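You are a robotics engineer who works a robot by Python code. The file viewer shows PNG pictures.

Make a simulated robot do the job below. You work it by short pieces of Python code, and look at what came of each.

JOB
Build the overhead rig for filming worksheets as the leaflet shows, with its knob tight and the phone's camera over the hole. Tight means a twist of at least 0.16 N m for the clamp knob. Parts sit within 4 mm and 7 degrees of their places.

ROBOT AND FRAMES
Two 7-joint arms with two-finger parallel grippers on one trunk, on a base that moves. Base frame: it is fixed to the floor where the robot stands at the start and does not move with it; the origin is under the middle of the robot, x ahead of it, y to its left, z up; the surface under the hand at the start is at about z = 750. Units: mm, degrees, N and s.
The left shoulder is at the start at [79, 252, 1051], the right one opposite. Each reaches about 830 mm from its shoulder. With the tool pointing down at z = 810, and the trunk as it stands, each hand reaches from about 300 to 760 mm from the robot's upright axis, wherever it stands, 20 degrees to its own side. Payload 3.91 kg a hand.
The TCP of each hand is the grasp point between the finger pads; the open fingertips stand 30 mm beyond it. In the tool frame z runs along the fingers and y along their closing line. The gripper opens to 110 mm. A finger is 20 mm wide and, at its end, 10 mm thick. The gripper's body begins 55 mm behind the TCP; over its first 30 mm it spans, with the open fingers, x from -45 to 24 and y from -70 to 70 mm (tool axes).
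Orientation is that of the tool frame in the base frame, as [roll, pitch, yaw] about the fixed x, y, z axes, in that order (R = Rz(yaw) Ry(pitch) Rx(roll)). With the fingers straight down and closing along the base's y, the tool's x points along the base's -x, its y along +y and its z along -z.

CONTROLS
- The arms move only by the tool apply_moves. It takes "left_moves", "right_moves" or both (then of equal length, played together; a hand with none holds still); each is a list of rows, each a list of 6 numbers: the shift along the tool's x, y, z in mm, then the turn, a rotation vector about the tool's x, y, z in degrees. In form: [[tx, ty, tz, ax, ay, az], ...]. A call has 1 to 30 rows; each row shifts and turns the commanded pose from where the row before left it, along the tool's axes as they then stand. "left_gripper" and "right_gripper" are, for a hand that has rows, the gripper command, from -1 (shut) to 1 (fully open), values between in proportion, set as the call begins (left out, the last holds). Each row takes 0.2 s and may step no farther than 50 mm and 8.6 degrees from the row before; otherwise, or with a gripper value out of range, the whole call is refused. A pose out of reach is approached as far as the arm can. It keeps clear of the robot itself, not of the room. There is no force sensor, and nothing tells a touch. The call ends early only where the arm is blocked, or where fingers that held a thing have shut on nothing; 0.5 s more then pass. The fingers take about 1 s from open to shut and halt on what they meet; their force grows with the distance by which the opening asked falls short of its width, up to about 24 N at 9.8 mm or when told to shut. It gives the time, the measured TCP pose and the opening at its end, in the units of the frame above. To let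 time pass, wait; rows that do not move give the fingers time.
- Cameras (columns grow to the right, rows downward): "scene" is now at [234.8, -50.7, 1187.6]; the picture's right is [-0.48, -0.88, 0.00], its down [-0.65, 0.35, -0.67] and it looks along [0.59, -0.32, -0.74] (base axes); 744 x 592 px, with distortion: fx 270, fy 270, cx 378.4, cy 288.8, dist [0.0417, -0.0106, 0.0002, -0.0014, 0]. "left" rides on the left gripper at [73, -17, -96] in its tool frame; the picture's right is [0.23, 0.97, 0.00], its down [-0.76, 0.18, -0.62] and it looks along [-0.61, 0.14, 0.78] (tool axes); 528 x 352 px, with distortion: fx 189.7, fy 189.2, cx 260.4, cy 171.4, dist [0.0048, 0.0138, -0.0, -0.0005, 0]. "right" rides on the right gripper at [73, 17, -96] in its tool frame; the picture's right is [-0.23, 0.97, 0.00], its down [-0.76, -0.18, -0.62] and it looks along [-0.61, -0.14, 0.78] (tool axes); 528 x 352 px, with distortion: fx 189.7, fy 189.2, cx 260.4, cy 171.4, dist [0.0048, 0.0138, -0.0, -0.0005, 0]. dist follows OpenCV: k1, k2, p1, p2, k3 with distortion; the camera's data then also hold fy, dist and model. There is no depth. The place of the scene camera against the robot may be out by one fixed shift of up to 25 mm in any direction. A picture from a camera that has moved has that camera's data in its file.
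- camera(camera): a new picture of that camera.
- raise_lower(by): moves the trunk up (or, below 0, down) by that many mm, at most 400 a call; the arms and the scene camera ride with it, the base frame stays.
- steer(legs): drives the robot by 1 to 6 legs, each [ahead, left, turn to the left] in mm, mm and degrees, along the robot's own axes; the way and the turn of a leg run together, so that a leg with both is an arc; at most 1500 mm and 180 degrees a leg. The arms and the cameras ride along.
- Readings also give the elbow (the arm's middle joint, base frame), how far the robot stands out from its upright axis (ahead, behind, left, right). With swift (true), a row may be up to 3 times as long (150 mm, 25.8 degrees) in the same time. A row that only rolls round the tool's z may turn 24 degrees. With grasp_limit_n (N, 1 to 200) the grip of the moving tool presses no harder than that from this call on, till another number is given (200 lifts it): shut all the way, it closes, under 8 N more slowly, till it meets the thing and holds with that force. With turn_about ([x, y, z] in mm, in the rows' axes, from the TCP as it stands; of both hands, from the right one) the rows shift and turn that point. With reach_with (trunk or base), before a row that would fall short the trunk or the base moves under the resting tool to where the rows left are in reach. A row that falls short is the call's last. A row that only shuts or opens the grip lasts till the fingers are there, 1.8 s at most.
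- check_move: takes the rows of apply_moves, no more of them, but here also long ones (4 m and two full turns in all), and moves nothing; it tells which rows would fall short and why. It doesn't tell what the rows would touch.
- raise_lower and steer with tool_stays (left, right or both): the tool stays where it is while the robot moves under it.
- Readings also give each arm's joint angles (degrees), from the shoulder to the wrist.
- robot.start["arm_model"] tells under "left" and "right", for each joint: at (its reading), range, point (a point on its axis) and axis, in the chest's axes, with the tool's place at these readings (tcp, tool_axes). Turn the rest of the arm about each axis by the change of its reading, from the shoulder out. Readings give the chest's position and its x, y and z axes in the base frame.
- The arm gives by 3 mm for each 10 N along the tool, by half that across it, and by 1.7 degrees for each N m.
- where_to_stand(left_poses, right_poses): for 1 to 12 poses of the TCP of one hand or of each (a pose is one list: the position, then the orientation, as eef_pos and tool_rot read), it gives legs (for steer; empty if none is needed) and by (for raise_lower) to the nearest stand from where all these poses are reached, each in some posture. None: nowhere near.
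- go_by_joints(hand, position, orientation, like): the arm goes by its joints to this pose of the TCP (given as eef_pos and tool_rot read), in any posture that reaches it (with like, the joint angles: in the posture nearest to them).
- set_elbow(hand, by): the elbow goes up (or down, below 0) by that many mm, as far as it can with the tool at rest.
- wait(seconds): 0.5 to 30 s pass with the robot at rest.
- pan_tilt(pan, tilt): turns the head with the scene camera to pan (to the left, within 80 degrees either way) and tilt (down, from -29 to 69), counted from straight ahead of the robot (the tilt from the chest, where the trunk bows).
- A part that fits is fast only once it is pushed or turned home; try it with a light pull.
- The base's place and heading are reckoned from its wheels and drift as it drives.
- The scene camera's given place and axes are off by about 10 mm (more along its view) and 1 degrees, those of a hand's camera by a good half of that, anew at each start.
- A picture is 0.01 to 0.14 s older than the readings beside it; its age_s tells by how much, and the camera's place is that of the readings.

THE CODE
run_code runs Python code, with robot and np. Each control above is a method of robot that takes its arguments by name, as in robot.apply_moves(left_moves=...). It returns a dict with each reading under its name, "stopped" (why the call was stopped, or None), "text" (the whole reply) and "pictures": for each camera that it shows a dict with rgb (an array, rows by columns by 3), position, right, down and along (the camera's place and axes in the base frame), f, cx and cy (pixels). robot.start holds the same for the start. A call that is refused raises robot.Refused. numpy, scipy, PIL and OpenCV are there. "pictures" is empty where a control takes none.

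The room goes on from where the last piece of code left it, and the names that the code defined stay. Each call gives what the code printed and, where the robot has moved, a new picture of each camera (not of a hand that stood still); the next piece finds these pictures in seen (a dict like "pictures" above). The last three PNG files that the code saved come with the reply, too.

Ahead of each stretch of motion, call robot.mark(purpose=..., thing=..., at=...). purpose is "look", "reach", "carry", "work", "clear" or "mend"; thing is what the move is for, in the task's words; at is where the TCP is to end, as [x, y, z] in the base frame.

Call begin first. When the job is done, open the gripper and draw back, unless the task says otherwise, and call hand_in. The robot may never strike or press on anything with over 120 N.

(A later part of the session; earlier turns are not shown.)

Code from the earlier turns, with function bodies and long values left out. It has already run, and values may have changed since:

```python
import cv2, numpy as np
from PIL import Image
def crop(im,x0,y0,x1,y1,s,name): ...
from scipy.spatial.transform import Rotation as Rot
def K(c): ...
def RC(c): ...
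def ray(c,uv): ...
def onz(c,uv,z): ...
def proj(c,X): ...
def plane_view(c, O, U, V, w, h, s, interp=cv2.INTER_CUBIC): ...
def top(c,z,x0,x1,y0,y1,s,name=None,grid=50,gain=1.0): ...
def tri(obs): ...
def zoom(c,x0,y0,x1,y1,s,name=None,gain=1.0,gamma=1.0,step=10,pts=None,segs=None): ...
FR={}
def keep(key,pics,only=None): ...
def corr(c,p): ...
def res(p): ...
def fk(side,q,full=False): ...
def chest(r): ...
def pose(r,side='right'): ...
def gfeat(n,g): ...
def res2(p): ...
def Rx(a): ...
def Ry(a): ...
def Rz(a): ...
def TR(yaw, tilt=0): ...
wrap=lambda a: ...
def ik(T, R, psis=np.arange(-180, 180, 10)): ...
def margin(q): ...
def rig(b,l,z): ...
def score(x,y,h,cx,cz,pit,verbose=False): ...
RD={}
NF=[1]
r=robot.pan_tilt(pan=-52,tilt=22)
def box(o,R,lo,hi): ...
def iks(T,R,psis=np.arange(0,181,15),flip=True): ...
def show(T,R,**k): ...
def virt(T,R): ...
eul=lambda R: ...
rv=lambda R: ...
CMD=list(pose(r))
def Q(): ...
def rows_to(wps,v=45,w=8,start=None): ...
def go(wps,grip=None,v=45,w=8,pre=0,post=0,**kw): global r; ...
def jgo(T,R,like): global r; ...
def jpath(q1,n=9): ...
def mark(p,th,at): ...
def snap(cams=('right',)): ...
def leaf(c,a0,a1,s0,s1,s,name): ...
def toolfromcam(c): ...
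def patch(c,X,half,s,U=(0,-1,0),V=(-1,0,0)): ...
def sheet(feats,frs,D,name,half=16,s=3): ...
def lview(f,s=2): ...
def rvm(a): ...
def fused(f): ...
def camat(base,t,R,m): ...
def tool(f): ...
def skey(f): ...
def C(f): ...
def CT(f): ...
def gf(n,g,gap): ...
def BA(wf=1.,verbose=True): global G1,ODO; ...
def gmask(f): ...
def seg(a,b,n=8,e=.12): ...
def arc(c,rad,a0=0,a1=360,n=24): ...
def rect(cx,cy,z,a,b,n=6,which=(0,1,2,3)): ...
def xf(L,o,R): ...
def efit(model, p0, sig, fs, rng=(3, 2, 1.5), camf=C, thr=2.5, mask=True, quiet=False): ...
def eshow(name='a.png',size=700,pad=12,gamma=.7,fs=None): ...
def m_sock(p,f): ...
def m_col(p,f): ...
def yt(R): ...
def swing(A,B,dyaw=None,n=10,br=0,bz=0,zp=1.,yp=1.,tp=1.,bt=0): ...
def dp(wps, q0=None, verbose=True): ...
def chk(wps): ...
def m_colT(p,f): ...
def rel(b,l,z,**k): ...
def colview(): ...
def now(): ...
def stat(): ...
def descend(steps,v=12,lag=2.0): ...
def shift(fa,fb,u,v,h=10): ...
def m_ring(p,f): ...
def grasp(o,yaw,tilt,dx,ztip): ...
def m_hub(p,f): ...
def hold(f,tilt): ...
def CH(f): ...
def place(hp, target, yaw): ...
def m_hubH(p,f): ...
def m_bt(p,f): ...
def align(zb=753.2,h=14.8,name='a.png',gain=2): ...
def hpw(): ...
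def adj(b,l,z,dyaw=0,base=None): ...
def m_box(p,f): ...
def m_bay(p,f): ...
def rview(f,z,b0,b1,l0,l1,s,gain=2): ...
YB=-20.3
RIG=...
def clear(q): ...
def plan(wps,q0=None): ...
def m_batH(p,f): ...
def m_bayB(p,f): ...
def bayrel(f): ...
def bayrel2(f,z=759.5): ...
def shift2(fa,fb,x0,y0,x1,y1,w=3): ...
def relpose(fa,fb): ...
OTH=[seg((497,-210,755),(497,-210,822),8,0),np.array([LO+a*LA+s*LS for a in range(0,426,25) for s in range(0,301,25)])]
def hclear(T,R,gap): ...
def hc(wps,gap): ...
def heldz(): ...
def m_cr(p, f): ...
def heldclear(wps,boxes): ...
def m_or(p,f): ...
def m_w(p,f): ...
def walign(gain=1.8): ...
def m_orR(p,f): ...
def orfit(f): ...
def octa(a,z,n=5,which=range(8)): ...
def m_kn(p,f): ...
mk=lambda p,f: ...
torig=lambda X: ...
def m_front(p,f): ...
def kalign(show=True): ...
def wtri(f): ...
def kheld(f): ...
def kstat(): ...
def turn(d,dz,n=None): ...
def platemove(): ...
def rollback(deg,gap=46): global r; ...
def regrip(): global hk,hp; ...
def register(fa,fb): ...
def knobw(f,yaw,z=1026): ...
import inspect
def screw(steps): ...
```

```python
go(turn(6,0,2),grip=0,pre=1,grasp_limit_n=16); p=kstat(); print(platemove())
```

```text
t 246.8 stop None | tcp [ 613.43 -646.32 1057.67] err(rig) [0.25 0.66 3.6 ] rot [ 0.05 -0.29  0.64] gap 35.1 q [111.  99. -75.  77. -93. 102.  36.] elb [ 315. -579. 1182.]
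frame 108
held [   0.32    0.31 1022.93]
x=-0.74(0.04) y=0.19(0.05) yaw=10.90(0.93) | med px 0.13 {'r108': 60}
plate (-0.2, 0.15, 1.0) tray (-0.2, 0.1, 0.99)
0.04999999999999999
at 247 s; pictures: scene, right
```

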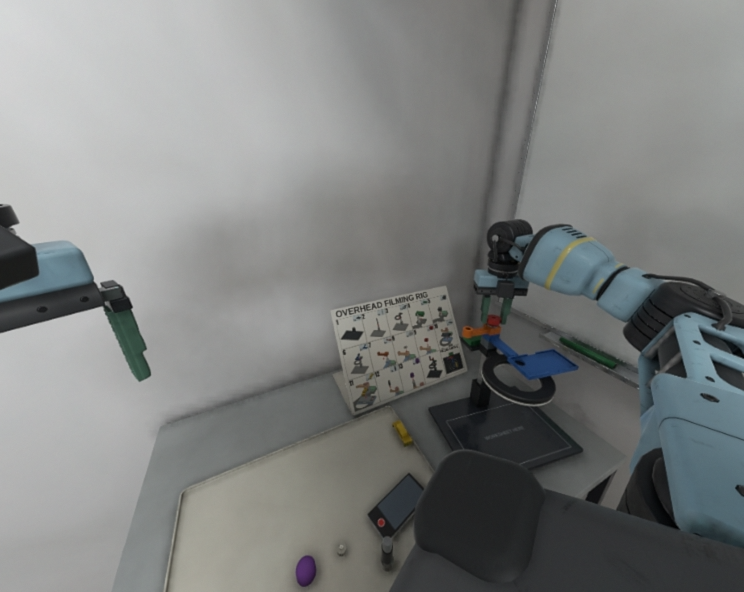

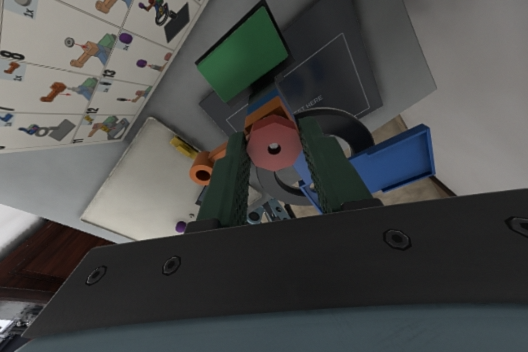

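```python
mark('clear','clamp knob',CMD[0]+[0,0,60])
go([],grip=76,pre=1,grasp_limit_n=200);k=snap(('right','scene'))
register('r108',f'r{k}')
print(Rot.from_matrix(tool(f'r{k}')[1]@tool('r108')[1].T).as_rotvec(degrees=True))
print(RD[108]['right_joint angles'],RD[k]['right_joint angles'])
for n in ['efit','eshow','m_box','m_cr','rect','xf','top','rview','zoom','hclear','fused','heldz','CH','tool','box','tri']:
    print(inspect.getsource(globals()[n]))
```

```text
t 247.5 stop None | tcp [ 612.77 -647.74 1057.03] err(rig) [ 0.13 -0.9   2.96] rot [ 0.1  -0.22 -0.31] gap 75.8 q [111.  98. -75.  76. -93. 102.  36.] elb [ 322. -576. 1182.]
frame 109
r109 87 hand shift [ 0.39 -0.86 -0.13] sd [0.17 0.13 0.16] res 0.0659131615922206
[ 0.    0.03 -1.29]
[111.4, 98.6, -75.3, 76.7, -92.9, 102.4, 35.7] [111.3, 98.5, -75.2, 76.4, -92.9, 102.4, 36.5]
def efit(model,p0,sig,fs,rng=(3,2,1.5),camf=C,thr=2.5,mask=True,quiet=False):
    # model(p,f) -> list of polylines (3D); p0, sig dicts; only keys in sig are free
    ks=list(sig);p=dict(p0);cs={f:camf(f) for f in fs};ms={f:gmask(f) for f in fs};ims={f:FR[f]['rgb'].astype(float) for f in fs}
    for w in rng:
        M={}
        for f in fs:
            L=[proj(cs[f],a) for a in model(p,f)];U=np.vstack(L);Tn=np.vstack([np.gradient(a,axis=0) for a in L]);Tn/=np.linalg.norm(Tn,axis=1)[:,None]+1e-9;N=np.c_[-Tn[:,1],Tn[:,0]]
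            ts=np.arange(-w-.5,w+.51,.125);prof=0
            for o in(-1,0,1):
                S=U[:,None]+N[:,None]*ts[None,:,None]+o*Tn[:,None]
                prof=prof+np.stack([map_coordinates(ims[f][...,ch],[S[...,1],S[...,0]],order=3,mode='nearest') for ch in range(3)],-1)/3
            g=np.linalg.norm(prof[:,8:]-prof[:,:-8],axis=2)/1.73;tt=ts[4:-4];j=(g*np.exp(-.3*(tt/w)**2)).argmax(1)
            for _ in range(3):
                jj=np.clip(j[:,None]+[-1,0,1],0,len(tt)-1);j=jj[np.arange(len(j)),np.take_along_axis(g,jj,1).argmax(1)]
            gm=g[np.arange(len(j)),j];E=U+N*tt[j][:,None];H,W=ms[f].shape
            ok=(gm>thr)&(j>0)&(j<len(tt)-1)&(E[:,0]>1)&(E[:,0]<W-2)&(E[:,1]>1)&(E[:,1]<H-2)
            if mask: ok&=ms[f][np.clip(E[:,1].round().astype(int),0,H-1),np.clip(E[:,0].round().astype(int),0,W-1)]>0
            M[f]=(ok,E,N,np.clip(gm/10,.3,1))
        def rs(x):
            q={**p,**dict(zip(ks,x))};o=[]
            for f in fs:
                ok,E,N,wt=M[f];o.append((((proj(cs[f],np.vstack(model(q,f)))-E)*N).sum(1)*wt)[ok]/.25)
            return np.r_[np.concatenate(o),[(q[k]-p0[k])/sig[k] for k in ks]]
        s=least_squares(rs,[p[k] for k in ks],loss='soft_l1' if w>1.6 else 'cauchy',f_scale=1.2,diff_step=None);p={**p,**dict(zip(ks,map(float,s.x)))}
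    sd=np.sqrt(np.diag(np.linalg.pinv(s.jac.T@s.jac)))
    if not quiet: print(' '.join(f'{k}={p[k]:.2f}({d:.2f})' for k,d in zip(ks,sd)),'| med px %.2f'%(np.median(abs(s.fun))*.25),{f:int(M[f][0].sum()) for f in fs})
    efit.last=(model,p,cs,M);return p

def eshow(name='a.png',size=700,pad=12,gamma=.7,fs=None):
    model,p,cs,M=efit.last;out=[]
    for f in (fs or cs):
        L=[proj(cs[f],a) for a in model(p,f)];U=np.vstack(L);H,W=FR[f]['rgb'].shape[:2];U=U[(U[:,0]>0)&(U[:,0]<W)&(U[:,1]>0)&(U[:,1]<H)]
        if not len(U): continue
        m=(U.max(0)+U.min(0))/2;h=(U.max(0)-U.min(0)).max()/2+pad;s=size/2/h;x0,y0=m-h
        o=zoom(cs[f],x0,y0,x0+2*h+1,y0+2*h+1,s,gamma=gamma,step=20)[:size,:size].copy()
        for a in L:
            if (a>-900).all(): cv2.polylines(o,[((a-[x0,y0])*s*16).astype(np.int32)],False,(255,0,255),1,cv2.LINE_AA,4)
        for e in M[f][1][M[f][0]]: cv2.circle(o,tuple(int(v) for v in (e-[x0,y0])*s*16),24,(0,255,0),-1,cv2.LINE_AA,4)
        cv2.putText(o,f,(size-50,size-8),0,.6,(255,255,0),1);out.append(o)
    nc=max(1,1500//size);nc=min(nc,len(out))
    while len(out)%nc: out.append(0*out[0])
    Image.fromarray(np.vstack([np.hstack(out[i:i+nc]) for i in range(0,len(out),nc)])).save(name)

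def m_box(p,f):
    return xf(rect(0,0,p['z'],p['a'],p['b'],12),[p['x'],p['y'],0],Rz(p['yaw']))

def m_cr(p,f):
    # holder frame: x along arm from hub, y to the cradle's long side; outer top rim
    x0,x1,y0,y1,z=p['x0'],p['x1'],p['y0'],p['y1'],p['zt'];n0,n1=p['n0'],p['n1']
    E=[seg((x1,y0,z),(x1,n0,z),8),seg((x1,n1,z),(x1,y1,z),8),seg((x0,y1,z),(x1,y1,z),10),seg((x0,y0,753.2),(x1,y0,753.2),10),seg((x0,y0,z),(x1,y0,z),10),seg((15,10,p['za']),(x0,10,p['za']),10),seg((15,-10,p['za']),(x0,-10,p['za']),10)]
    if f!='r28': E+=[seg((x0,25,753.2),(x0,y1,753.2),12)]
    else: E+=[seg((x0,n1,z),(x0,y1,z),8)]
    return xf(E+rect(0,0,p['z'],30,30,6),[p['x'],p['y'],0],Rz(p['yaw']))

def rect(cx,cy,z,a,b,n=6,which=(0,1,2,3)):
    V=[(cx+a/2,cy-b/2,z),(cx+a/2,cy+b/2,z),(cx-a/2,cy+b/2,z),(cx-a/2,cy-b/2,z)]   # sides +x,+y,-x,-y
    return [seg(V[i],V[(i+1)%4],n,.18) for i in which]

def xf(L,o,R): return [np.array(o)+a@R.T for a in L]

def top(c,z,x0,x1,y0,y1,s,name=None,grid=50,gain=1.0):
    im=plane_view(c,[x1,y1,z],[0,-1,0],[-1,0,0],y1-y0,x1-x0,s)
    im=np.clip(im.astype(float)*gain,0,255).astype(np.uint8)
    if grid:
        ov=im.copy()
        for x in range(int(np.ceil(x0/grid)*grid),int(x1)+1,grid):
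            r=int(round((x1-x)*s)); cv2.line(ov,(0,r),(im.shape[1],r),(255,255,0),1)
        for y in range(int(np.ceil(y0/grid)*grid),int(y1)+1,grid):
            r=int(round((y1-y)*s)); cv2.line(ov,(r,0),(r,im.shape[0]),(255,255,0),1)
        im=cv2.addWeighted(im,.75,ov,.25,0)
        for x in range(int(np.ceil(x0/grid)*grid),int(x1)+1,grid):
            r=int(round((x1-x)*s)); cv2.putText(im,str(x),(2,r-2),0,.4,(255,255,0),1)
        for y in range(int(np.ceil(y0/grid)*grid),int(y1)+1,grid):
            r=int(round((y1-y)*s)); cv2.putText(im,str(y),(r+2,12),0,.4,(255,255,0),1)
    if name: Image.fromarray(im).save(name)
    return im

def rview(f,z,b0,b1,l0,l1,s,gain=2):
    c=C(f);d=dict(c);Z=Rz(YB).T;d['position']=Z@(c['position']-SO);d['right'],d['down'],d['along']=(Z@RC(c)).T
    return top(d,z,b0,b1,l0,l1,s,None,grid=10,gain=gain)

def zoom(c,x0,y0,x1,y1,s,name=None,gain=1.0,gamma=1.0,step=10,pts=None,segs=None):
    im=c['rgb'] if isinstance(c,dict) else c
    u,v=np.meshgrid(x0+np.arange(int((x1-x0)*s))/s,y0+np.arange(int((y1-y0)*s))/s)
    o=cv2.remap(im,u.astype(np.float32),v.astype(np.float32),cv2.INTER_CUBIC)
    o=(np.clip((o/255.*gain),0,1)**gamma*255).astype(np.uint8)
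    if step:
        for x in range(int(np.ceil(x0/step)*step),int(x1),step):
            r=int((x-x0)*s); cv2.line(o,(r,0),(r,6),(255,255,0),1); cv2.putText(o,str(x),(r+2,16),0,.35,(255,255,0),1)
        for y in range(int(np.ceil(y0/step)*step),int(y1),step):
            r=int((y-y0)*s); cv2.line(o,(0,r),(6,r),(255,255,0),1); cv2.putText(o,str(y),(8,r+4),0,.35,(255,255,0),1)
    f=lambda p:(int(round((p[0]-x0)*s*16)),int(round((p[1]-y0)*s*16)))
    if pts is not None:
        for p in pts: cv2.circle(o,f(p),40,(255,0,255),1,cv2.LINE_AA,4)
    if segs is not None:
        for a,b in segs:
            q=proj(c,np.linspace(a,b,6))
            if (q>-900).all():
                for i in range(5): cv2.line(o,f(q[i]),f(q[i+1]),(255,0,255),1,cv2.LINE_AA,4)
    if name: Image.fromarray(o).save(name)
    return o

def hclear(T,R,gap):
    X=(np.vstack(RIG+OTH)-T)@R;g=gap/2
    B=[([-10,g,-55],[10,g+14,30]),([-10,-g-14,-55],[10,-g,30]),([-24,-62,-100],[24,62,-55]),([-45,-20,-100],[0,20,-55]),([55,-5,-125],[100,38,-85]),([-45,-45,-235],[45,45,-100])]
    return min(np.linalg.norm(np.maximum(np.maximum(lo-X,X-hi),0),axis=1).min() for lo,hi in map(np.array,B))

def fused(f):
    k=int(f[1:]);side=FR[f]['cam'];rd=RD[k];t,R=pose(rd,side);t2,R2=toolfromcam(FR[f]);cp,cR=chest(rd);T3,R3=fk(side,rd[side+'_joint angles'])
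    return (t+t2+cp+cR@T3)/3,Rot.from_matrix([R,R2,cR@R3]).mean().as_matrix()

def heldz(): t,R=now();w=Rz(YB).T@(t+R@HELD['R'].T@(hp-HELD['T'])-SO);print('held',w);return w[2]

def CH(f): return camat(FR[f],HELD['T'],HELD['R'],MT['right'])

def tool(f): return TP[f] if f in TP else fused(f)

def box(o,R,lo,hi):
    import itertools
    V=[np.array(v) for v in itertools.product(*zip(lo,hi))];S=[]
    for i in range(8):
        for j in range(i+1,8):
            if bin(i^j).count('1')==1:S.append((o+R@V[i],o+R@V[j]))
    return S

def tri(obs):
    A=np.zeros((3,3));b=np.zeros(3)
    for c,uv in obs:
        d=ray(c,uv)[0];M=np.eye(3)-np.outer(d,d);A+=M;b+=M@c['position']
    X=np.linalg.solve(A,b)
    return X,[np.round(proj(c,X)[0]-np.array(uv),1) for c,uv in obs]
at 248 s; pictures: scene, right
```

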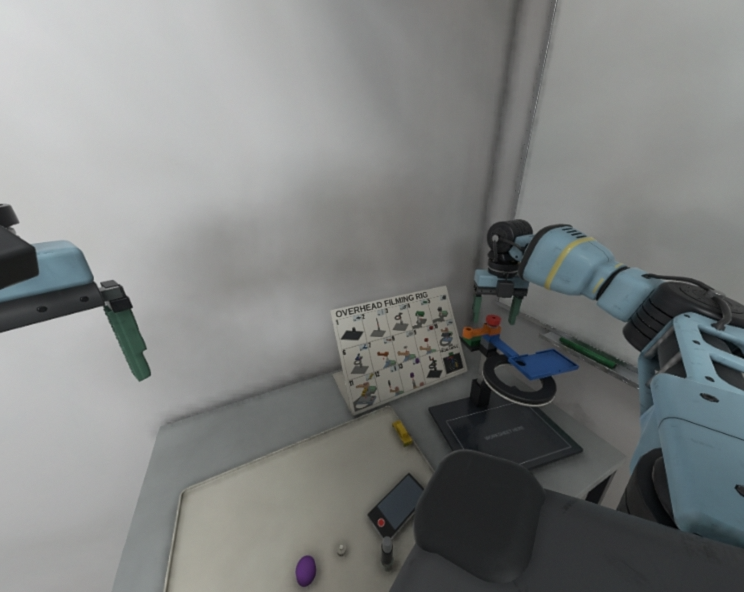

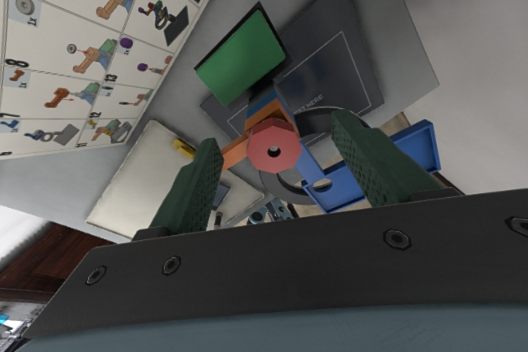

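```python
p=efit(m_box,dict(x=557,y=-288,z=764,a=118,b=55,yaw=93.5),dict(x=3,y=3,z=3,a=4,b=4,yaw=3),['r28','r37','r45','r63','r66'],rng=(3,2,1.5,1));PH=p
eshow('a.png',500)
Image.fromarray(np.hstack([zoom(C(f),*(proj(C(f),rig(-120,-45,988))[0]-80),*(proj(C(f),rig(-120,-45,988))[0]+80),4,gamma=.7)[:636,:636] for f in('r67','r82')])).save('b.png')
for k in range(84,110):
    if f'r{k}' in FR: print(k,np.round(yt(tool(f'r{k}')[1])),end='; ')
```

```text
x=556.77(0.06) y=-289.48(0.10) z=761.62(0.08) a=122.10(0.19) b=56.50(0.12) yaw=93.47(0.10) | med px 0.13 {'r28': 28, 'r37': 24, 'r45': 35, 'r63': 12, 'r66': 16}
84 [-30.   0.]; 85 [-75.   0.]; 86 [-120.   -0.]; 87 [-165.   -0.]; 88 [150.  -0.]; 89 [150.  -0.]; 90 [45. -0.]; 91 [-60.  -0.]; 92 [-165.   -0.]; 93 [150.  -0.]; 94 [45. -0.]; 95 [-60.   0.]; 96 [-165.   -0.]; 97 [150.  -0.]; 98 [45.  0.]; 99 [-25.   0.]; 100 [-95.   0.]; 101 [-165.   -0.]; 102 [150.  -0.]; 103 [105.   0.]; 104 [60.  0.]; 105 [15.  0.]; 106 [-30.   0.]; 107 [-38.   0.]; 108 [-43.   0.]; 109 [-44.   0.];
at 248 s; pictures: a.png, b.png
```

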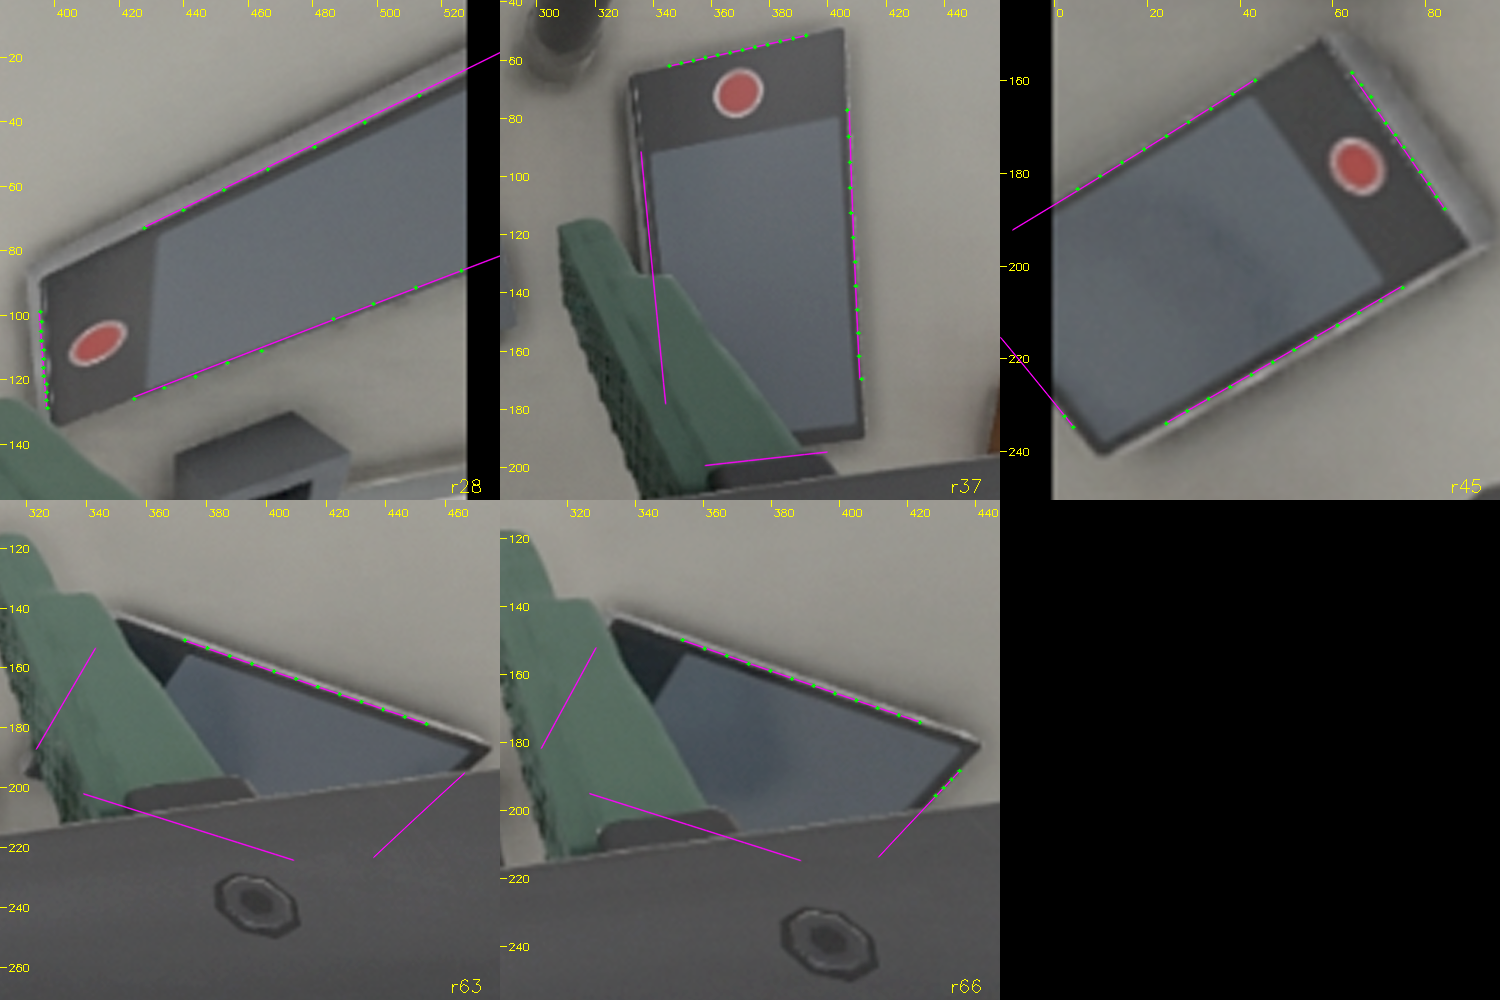

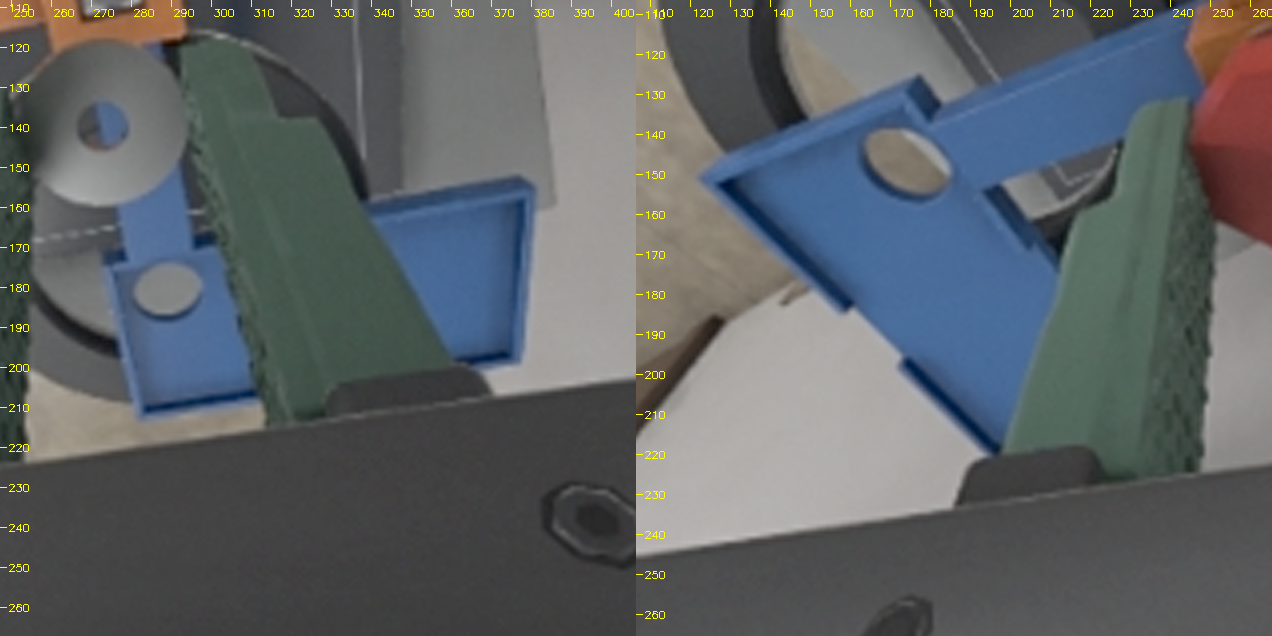

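```python
ims=[rview(f,990,-165,-75,-120,35,4.5,gain=1.6) for f in('r60','r67','r82','r85','r86','r91','r100','r101','r97','r109')]
Image.fromarray(np.vstack([np.hstack(ims[i:i+2]) for i in range(0,6,2)])).save('a.png')
Image.fromarray(np.vstack([np.hstack(ims[i:i+2]) for i in range(6,10,2)])).save('b.png')
```

```text
at 248 s; pictures: a.png, b.png
```

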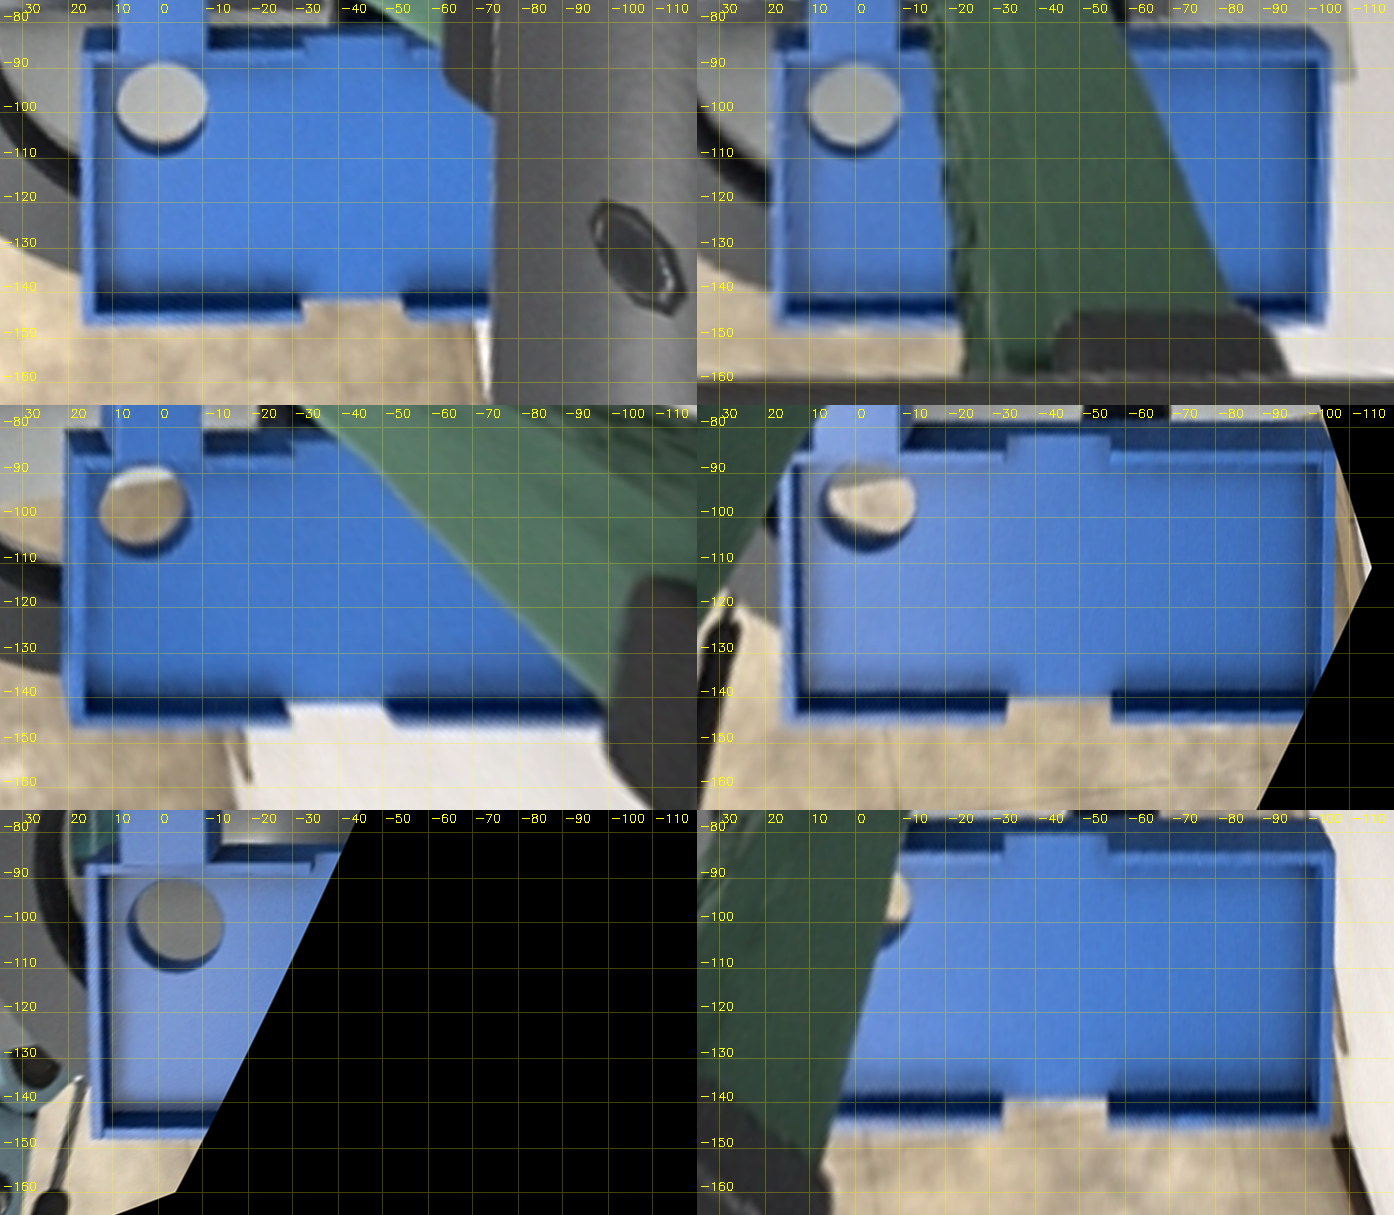

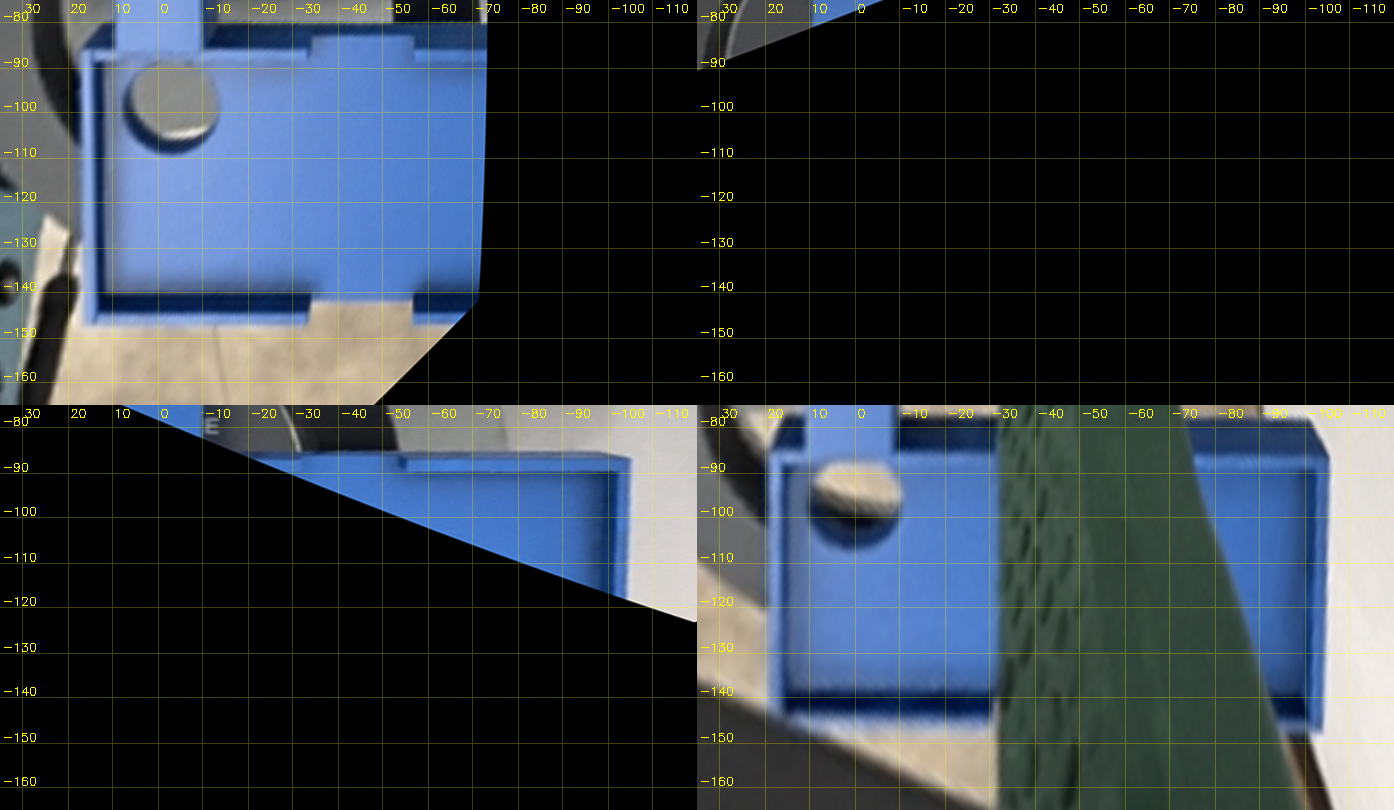

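```python
def crframe(p): return rig(p['b'],p['l'],p['z']),Rz(YB+p['yaw'])@rvm([p['rx'],p['ry'],0])
def m_cd(p,f):
    A,B,w,n,d=p['A']/2,p['B']/2,p['w'],p['n']/2,p['d'];o,R=crframe(p);c=R.T@(C(f)['position']-o);E=[]
    for sx in(-1,1):
        for sy in(-1,1):
            y1=sy*(B-4) if not(sx>0 and sy>0) else 32
            E+=[seg((sx*A,sy*(n+1)+p['n0'],0),(sx*A,y1,0),8)]
            if sx*c[0]<A-25: E+=[seg((sx*(A-w),sy*(n+1),0),(sx*(A-w),y1,0),8),seg((sx*(A-w),sy*(n+3),-d),(sx*(A-w),y1*.9,-d),6),seg((sx*(A-w),sy*n+p['n0'],0),(sx*(A-w),sy*n+p['n0'],-d),4,.25)]
        E+=[seg((sx*A,-n+4,-d),(sx*A,n-4,-d),5)]
    for sy in(-1,1):
        E+=[seg((-A,sy*B,0),(A,sy*B,0),10)]
        if sy*c[1]<B-25: E+=[seg((-A+3,sy*(B-w),0),(A-3,sy*(B-w),0),10)]
    if 'db'+f in p: o=o+Rz(YB)@[p['db'+f],p['dl'+f],0]
    return xf(E,o,R)
fs=['r82','r85','r86','r91','r95','r100','r97','r109','r106','r99']
p0=dict(b=-120,l=-44.5,z=986,yaw=0,rx=0,ry=0,A=62.7,B=123.2,w=2.6,n=23.5,n0=0,d=6)
sg=dict(b=3,l=3,z=4,yaw=2,rx=2,ry=2,A=1,B=1.5,w=.5,n=1.5,n0=1,d=2)
for f in fs:
    for a in('db','dl'): p0[a+f]=0;sg[a+f]=.7
CD=efit(m_cd,p0,sg,fs,rng=(2.5,1.5,1,1));eshow('a.png',500,fs=['r82','r85','r91','r95','r100','r109'])
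```

```text
b=-119.10(0.81) l=-43.68(0.36) z=987.24(0.87) yaw=-0.20(0.06) rx=0.12(0.08) ry=-2.13(0.15) A=64.23(0.39) B=123.46(0.69) w=2.59(0.04) n=23.72(0.16) n0=-1.04(0.07) d=4.78(0.06) dbr82=0.33(0.32) dlr82=0.65(0.65) dbr85=0.84(0.32) dlr85=-0.46(0.37) dbr86=-0.31(0.37) dlr86=-1.30(0.39) dbr91=1.23(0.36) dlr91=0.73(0.37) dbr95=-0.03(0.36) dlr95=0.06(0.36) dbr100=0.09(0.31) dlr100=0.07(0.39) dbr97=-0.32(0.53) dlr97=-0.82(0.48) dbr109=-0.46(0.40) dlr109=-0.56(0.36) dbr106=-1.26(0.46) dlr106=0.74(0.38) dbr99=0.20(0.41) dlr99=0.23(0.39) | med px 0.15 {'r82': 68, 'r85': 97, 'r86': 40, 'r91': 74, 'r95': 78, 'r100': 74, 'r97': 27, 'r109': 62, 'r106': 44, 'r99': 44}
at 248 s; pictures: a.png
```

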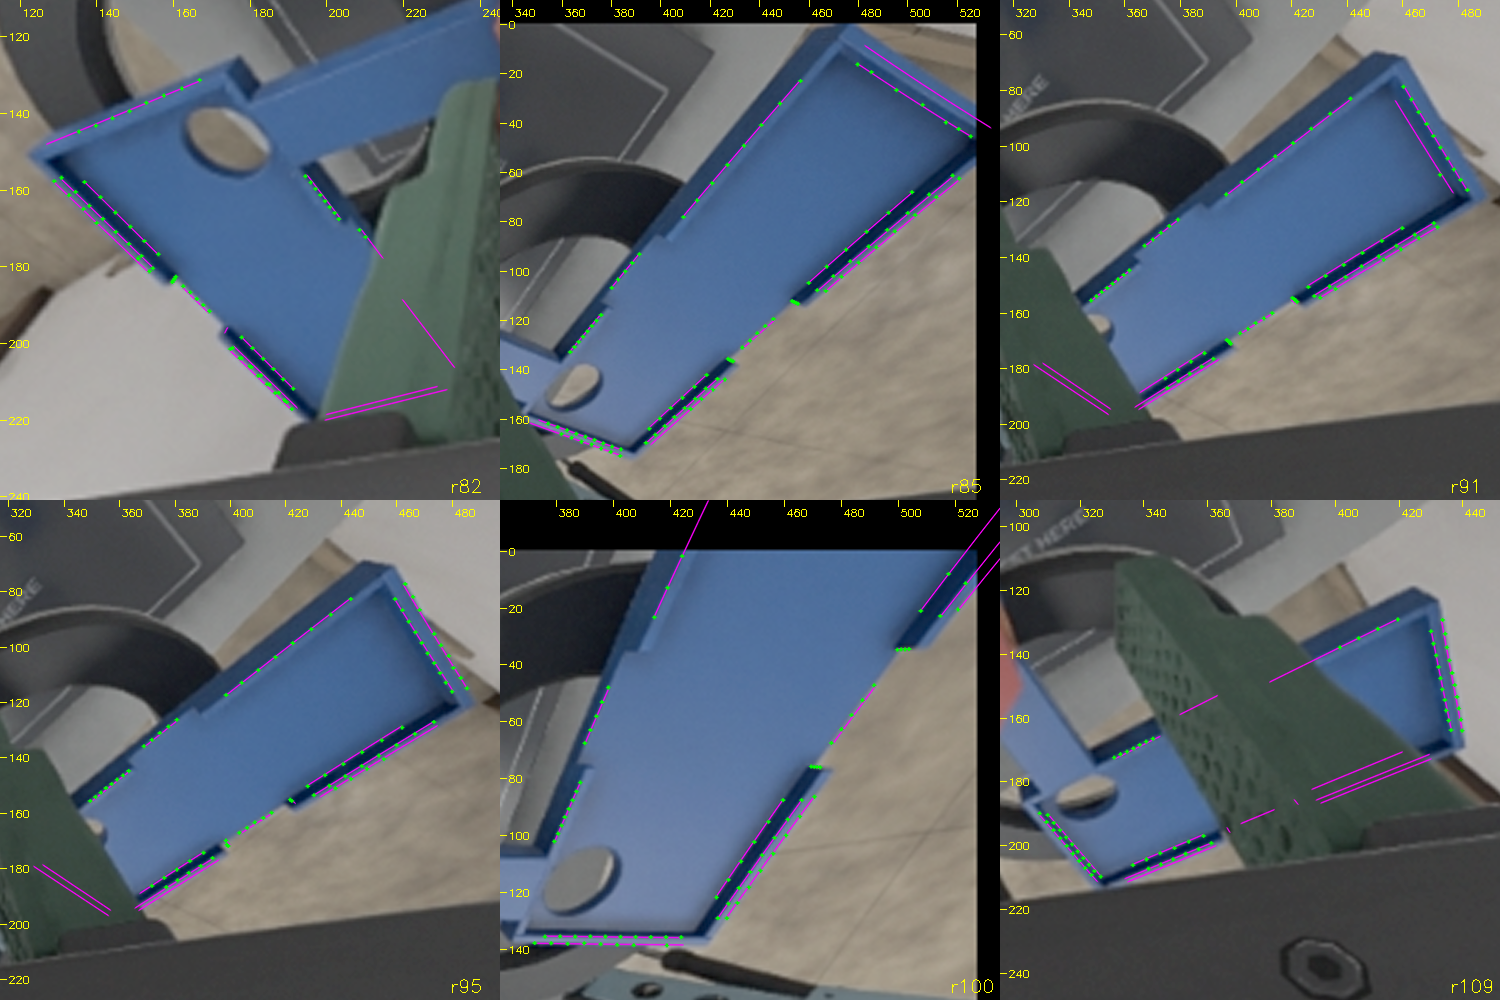

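```python
PO=np.array([556.7,-287.6,0])
print([ (len(x),x.mean(0).round()) for x in RIG],[ (len(x),x.mean(0).round()) for x in OTH])
up=(CMD[0]+[0,0,45],CMD[1])
for y0,dy,y1,dy1 in((93.5,137,-110.3,-204),(-86.5,-42,69.7,156)):
  for tl in(0,8):
    print('----',y0,tl)
    G=grasp(PO,y0,tl,0,756);H=(G[0]+[0,0,45],G[1])
    W=[up]+swing(up,H,dy,8,zp=2.2,bz=10)+[G]
    h=plan(W,Q());hc(W,76)
    if not h: continue
    P=grasp(rig(-119.5,-44,0),y1,tl,0,985);PHV=(P[0]+[0,0,35],P[1])
    W2=[H]+swing(H,PHV,dy1,10,zp=3,bz=20)+[P];plan(W2,h[-1][0]);hc(W2,56)
```

```text
[(30, array([ 514., -609.,  952.])), (15, array([ 612., -646.,  934.])), (4, array([ 653., -661.,  960.])), (12, array([ 485., -644.,  990.])), (21, array([ 622., -619., 1020.]))] [(8, array([ 497., -210.,  788.])), (234, array([ 833., -552.,  880.]))]
---- 93.5 0
margin [7, 10, 13, 17, 22, 27, 22, 18, 17, 22] 
psi [55, 60, 65, 70, 75, 80, 75, 70, 70, 70] maxstep 24 
clear [167, 175, 180, 179, 171, 155, 102, 52, 38, 29] 
end q [  27.   64.  -28.  122. -124.   85.  -38.]
hand clear [49, 33, 43, 37, 74, 118, 157, 108, 71, 60]
margin [17, 15, 16, 19, 23, 27, 31, 28, 26, 23, 19, 20] 
psi [75, 80, 85, 85, 85, 85, 85, 85, 85, 85, 90, 95] maxstep 17 
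clear [40, 74, 125, 160, 183, 182, 181, 181, 173, 170, 174, 146] 
end q [ 73. 127. -72. 100. -69.  71.  98.]
hand clear [72, 103, 150, 124, 91, 74, 71, 48, 40, 36, 31, 6]
---- 93.5 8
margin [7, 11, 15, 20, 26, 29, 23, 19, 19, 24] 
psi [55, 60, 65, 70, 75, 80, 85, 85, 80, 80] maxstep 24 
clear [167, 176, 182, 181, 173, 158, 134, 89, 43, 29] 
end q [  29.   73.  -35.  120. -114.   70.  -40.]
hand clear [49, 33, 44, 29, 61, 103, 138, 113, 71, 71]
margin [19, 16, 17, 19, 22, 25, 22, 20, 19, 18, 15, 18] 
psi [80, 90, 100, 100, 100, 100, 100, 100, 100, 100, 105, 105] maxstep 20 
clear [43, 100, 168, 175, 178, 181, 182, 182, 178, 171, 169, 140] 
end q [ 60. 129. -67. 104. -72.  65. 105.]
hand clear [72, 104, 143, 119, 95, 69, 61, 45, 39, 36, 32, 7]
---- -86.5 0
margin [7, 10, 13, 17, 22, 27, 22, 18, 17, 22] 
psi [55, 60, 65, 70, 75, 80, 75, 70, 70, 70] maxstep 24 
clear [167, 175, 180, 179, 171, 155, 102, 52, 38, 29] 
end q [  27.   64.  -28.  122. -124.   85.  142.]
hand clear [49, 39, 48, 64, 103, 103, 117, 120, 71, 54]
margin [17, 15, 16, 19, 23, 27, 31, 28, 26, 23, 21, 22] 
psi [75, 80, 85, 85, 85, 85, 85, 85, 85, 85, 85, 90] maxstep 24 
clear [40, 74, 125, 160, 183, 182, 181, 181, 173, 170, 174, 146] 
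end q [ 79. 125. -73. 100. -73.  75. -80.]
hand clear [72, 119, 120, 105, 89, 74, 60, 51, 41, 37, 31, 6]
---- -86.5 8
margin [7, 10, 13, 17, 16, 11, 15, 15, 17, 21] 
psi [55, 60, 65, 70, 70, 65, 70, 70, 70, 70] maxstep 24 
clear [167, 173, 178, 175, 150, 99, 79, 47, 34, 29] 
end q [  35.   62.  -37.  123. -130.   94.  147.]
hand clear [49, 38, 45, 62, 107, 117, 134, 122, 67, 44]
margin [17, 15, 17, 20, 24, 29, 33, 32, 28, 25, 22, 23] 
psi [75, 80, 80, 80, 80, 80, 80, 80, 80, 80, 80, 85] maxstep 25 
clear [34, 70, 105, 139, 167, 179, 175, 175, 166, 167, 180, 148] 
end q [ 86. 124. -77.  94. -67.  78. -86.]
hand clear [69, 129, 129, 120, 102, 68, 36, 20, 32, 36, 29, 5]
at 248 s; pictures: none, as the robot has not moved
```

```python
cp,cR=chest(r)
def sweep(G):
    for q,ps,e in ik(cR.T@(G[0]-cp),cR.T@G[1],np.arange(20,131,10)):
        if margin(q)>0 and q[5]>0: print(ps,q.round(),'m',round(margin(q)),'elb',(cp+cR@e).round(),'clr',round(clear(q)))
for y0,tl in((93.5,0),(93.5,10),(-86.5,10)):
    print(y0,tl);sweep(grasp(PO,y0,tl,0,756))
for k in sorted(RD):
    rd=RD[k]
    if 'right_eef_pos' in rd and rd['right_eef_pos'][2]<830 and k>25: print(k,np.round(rd['right_eef_pos']),np.round(yt(pose(rd)[1])),np.round(rd['right_joint angles']),np.round(rd['right_elbow']),round(clear(np.array(rd['right_joint angles']))))
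```

```text
93.5 0
30 [  16.   32.    2.  122. -146.  111.  -63.] m 4 elb [ 293. -421.  888.] clr 118
40 [  16.   40.   -3.  122. -139.  106.  -56.] m 9 elb [ 306. -456.  915.] clr 87
50 [  17.   48.   -9.  122. -133.   99.  -49.] m 16 elb [ 322. -486.  946.] clr 60
60 [  20.   57.  -17.  122. -128.   93.  -43.] m 22 elb [ 342. -509.  981.] clr 39
70 [  27.   64.  -28.  122. -124.   85.  -38.] m 22 elb [ 364. -525. 1018.] clr 29
80 [  40.   71.  -46.  122. -121.   78.  -33.] m 22 elb [ 388. -533. 1056.] clr 34
90 [  66.   75.  -76.  122. -118.   70.  -28.] m 22 elb [ 413. -533. 1095.] clr 45
100 [  99.   75. -113.  122. -115.   62.  -24.] m 22 elb [ 439. -526. 1133.] clr 69
110 [ 121.   69. -139.  122. -113.   53.  -20.] m 8 elb [ 464. -510. 1168.] clr 100
110 [ -59.  111.   41.  122. -113.   53.  -20.] m 7 elb [ 464. -510. 1168.] clr 100
120 [ -48.  118.   25.  122. -112.   45.  -15.] m 18 elb [ 487. -487. 1201.] clr 128
130 [ -43.  126.   15.  122. -111.   37.  -10.] m 21 elb [ 509. -458. 1229.] clr 148
93.5 10
20 [  15.   25.   13.  120. -141.  111.  -73.] m 4 elb [ 276. -394.  872.] clr 122
30 [  13.   33.    9.  120. -134.  105.  -66.] m 10 elb [ 281. -434.  895.] clr 103
40 [  12.   41.    4.  120. -129.   99.  -60.] m 16 elb [ 290. -468.  922.] clr 75
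50 [  11.   49.   -2.  120. -124.   91.  -55.] m 24 elb [ 304. -498.  954.] clr 49
60 [  13.   58.   -8.  120. -119.   84.  -50.] m 24 elb [ 321. -521.  989.] clr 30
70 [  16.   66.  -17.  120. -116.   76.  -46.] m 24 elb [ 341. -538. 1027.] clr 23
80 [  26.   74.  -32.  120. -112.   68.  -42.] m 24 elb [ 364. -546. 1065.] clr 28
90 [  53.   79.  -63.  120. -109.   59.  -38.] m 24 elb [ 389. -548. 1103.] clr 38
100 [  99.   80. -114.  120. -107.   51.  -35.] m 24 elb [ 415. -541. 1140.] clr 57
110 [ -53.  106.   33.  120. -105.   42.  -32.] m 13 elb [ 441. -527. 1175.] clr 83
120 [ -42.  114.   18.  120. -103.   34.  -28.] m 24 elb [ 467. -506. 1206.] clr 107
130 [ -38.  122.    8.  120. -102.   25.  -24.] m 24 elb [ 491. -478. 1232.] clr 123
-86.5 10
40 [  20.   38.  -10.  122. -150.  113.  126.] m 2 elb [ 321. -440.  906.] clr 105
50 [  23.   46.  -18.  122. -143.  108.  134.] m 7 elb [ 341. -469.  936.] clr 72
60 [  28.   54.  -27.  122. -137.  102.  142.] m 13 elb [ 363. -492.  969.] clr 43
70 [  37.   61.  -39.  122. -131.   96.  148.] m 19 elb [ 388. -507. 1006.] clr 29
80 [  51.   67.  -58.  122. -127.   89.  154.] m 18 elb [ 413. -514. 1044.] clr 29
90 [  73.   70.  -83.  122. -123.   81.  159.] m 13 elb [ 438. -513. 1082.] clr 43
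100 [  96.   69. -111.  122. -120.   73.  164.] m 8 elb [ 464. -505. 1120.] clr 74
110 [ 114.   64. -133.  122. -117.   65.  168.] m 4 elb [ 487. -488. 1156.] clr 108
110 [ -66.  116.   47.  122. -117.   65.  168.] m 0 elb [ 487. -488. 1156.] clr 108
29 [ 626. -133.  793.] [-15. -10.] [  64.   42.  -56.   99. -115.   95.   76.] [ 485. -397.  980.] 67
38 [ 473. -304.  794.] [96. 30.] [  84.   95. -110.  126.  -85.   32.  -68.] [ 334. -574. 1162.] 49
46 [630. -20. 787.] [166.  30.] [  86.   25.  -84.   71.  -83.   86. -109.] [ 555. -291. 1032.] 185
55 [ 630. -346.  790.] [-6. 28.] [  77.   82.  -94.  121. -151.   53.   86.] [ 394. -549. 1126.] 41
56 [ 630. -346.  790.] [-6. 28.] [  77.   82.  -94.  121. -151.   53.   86.] [ 394. -549. 1126.] 41
63 [ 564. -167.  819.] [35. 12.] [  78.   62.  -85.  129. -128.   73.   50.] [ 470. -482. 1071.] 49
64 [ 562. -166.  789.] [35. 12.] [  75.   61.  -86.  126. -132.   70.   50.] [ 470. -479. 1056.] 45
65 [ 563. -166.  788.] [35. 12.] [  76.   61.  -88.  126. -132.   69.   51.] [ 469. -480. 1060.] 47
72 [812. -44. 823.] [173.  -0.] [  95.   15.  -81.   44. -106.   80. -130.] [ 571. -225. 1074.] 258
73 [809. -46. 788.] [173.  -0.] [  92.   13.  -82.   39. -106.   77. -132.] [ 565. -218. 1058.] 262
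74 [813. -46. 788.] [173.  -0.] [  92.   12.  -82.   36. -106.   76. -134.] [ 565. -210. 1062.] 267
at 248 s; pictures: none, as the robot has not moved
```

```python
Image.fromarray(np.vstack([np.hstack([zoom(C(f),0,0,528,352,1.4,step=50) for f in fs]) for fs in(('r85','r86'),('r100','r106'))])).save('a.png')
zoom(C('s109'),480,150,744,450,3,'b.png',step=20)
```

```text
at 248 s; pictures: a.png, b.png
```

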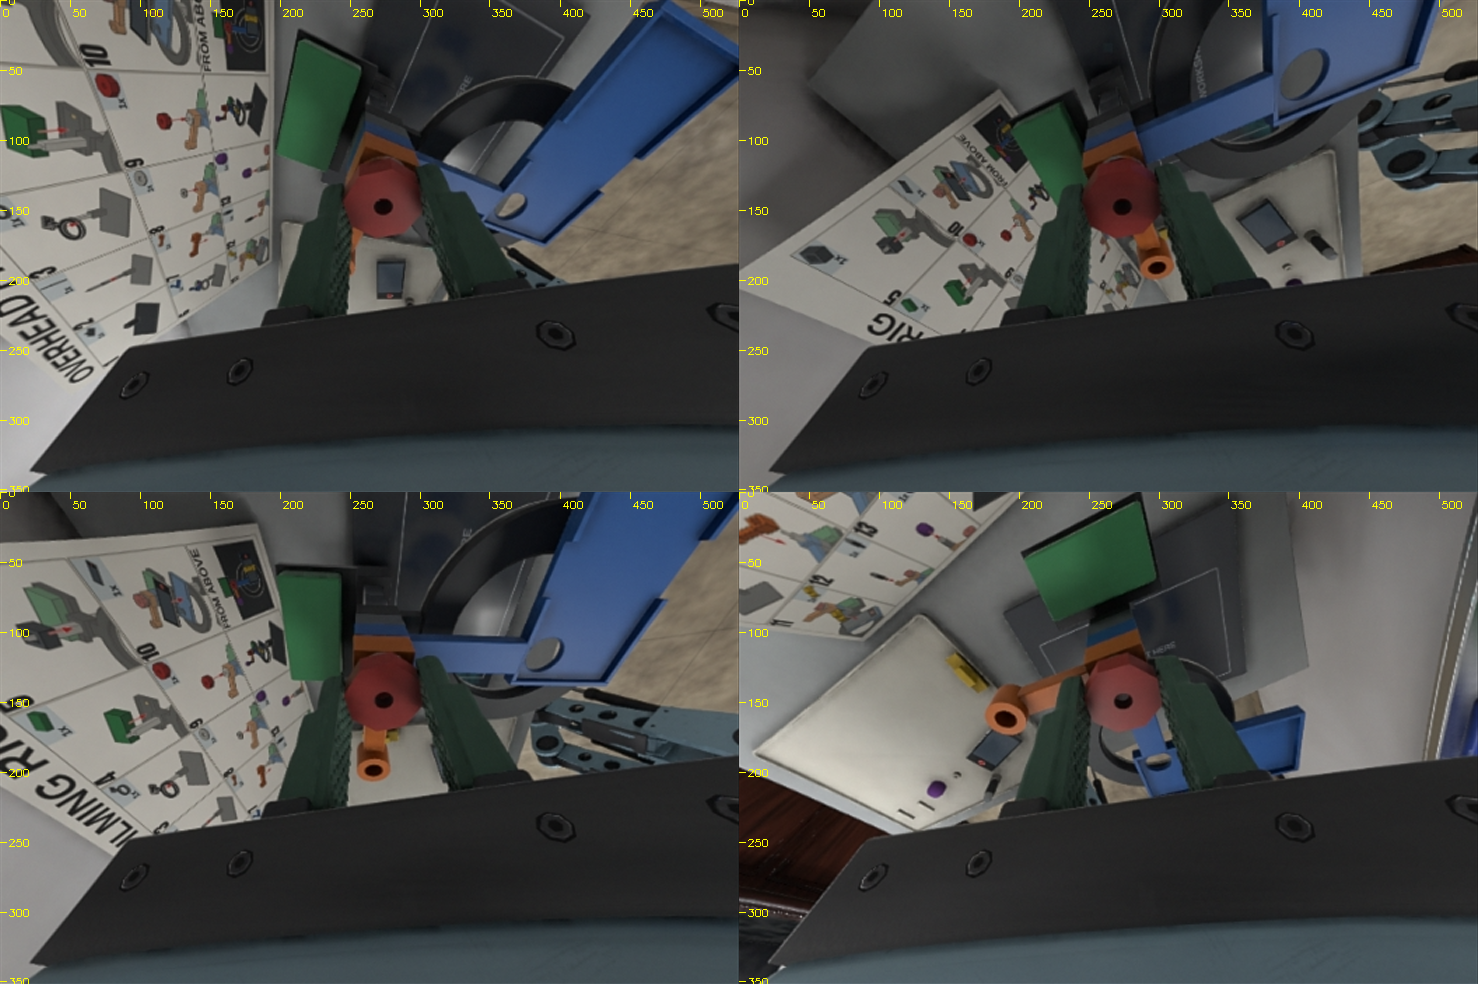

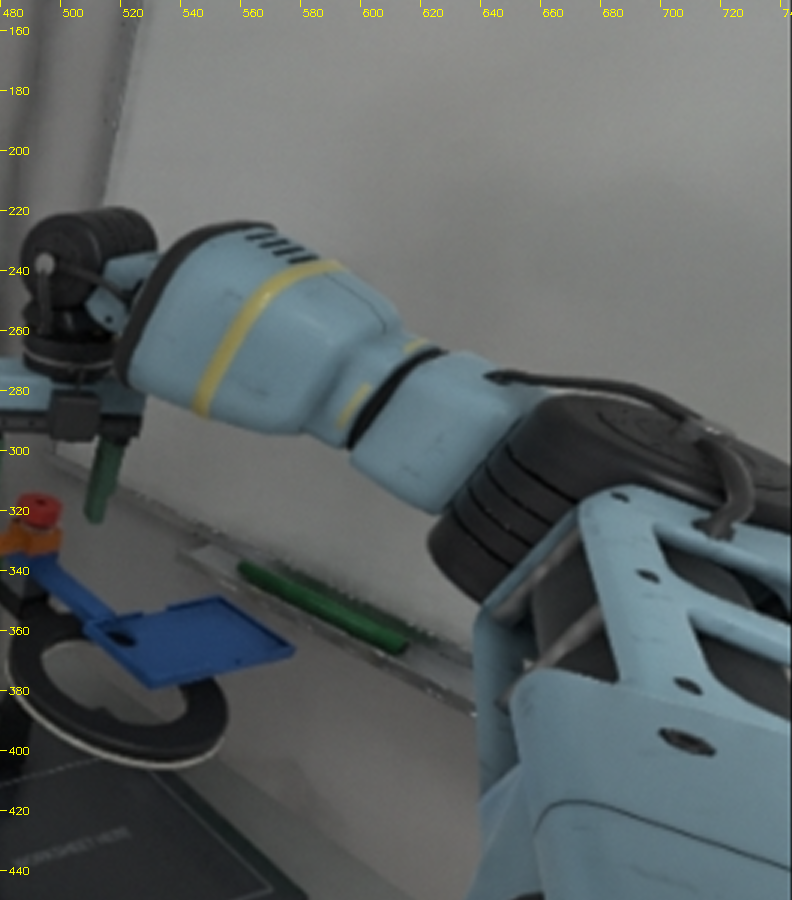

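```python
V=np.array([.194,.981,0]);A=[];b=[]
for f,uv in(('s109',(590,362)),('s109',(630,385)),('r106',(492,170)),('r106',(505,90))):
    c=C(f);d=ray(c,uv)[0];p=np.array([c['position']@V,c['position'][2]]);d=np.array([d@V,d[2]]);n=np.array([-d[1],d[0]])/np.linalg.norm(d);A+=[n];b+=[n@p]
print(np.linalg.lstsq(np.array(A),np.array(b),rcond=None)[0],rig(-120,-150,0)@V)
leaf(C('r100'),330,425,0,200,6,'a.png');leaf(C('r104'),0,260,0,100,5.5,'b.png')
```

```text
[-731.37  920.56] -643.7278909312166
at 248 s; pictures: a.png, b.png
```

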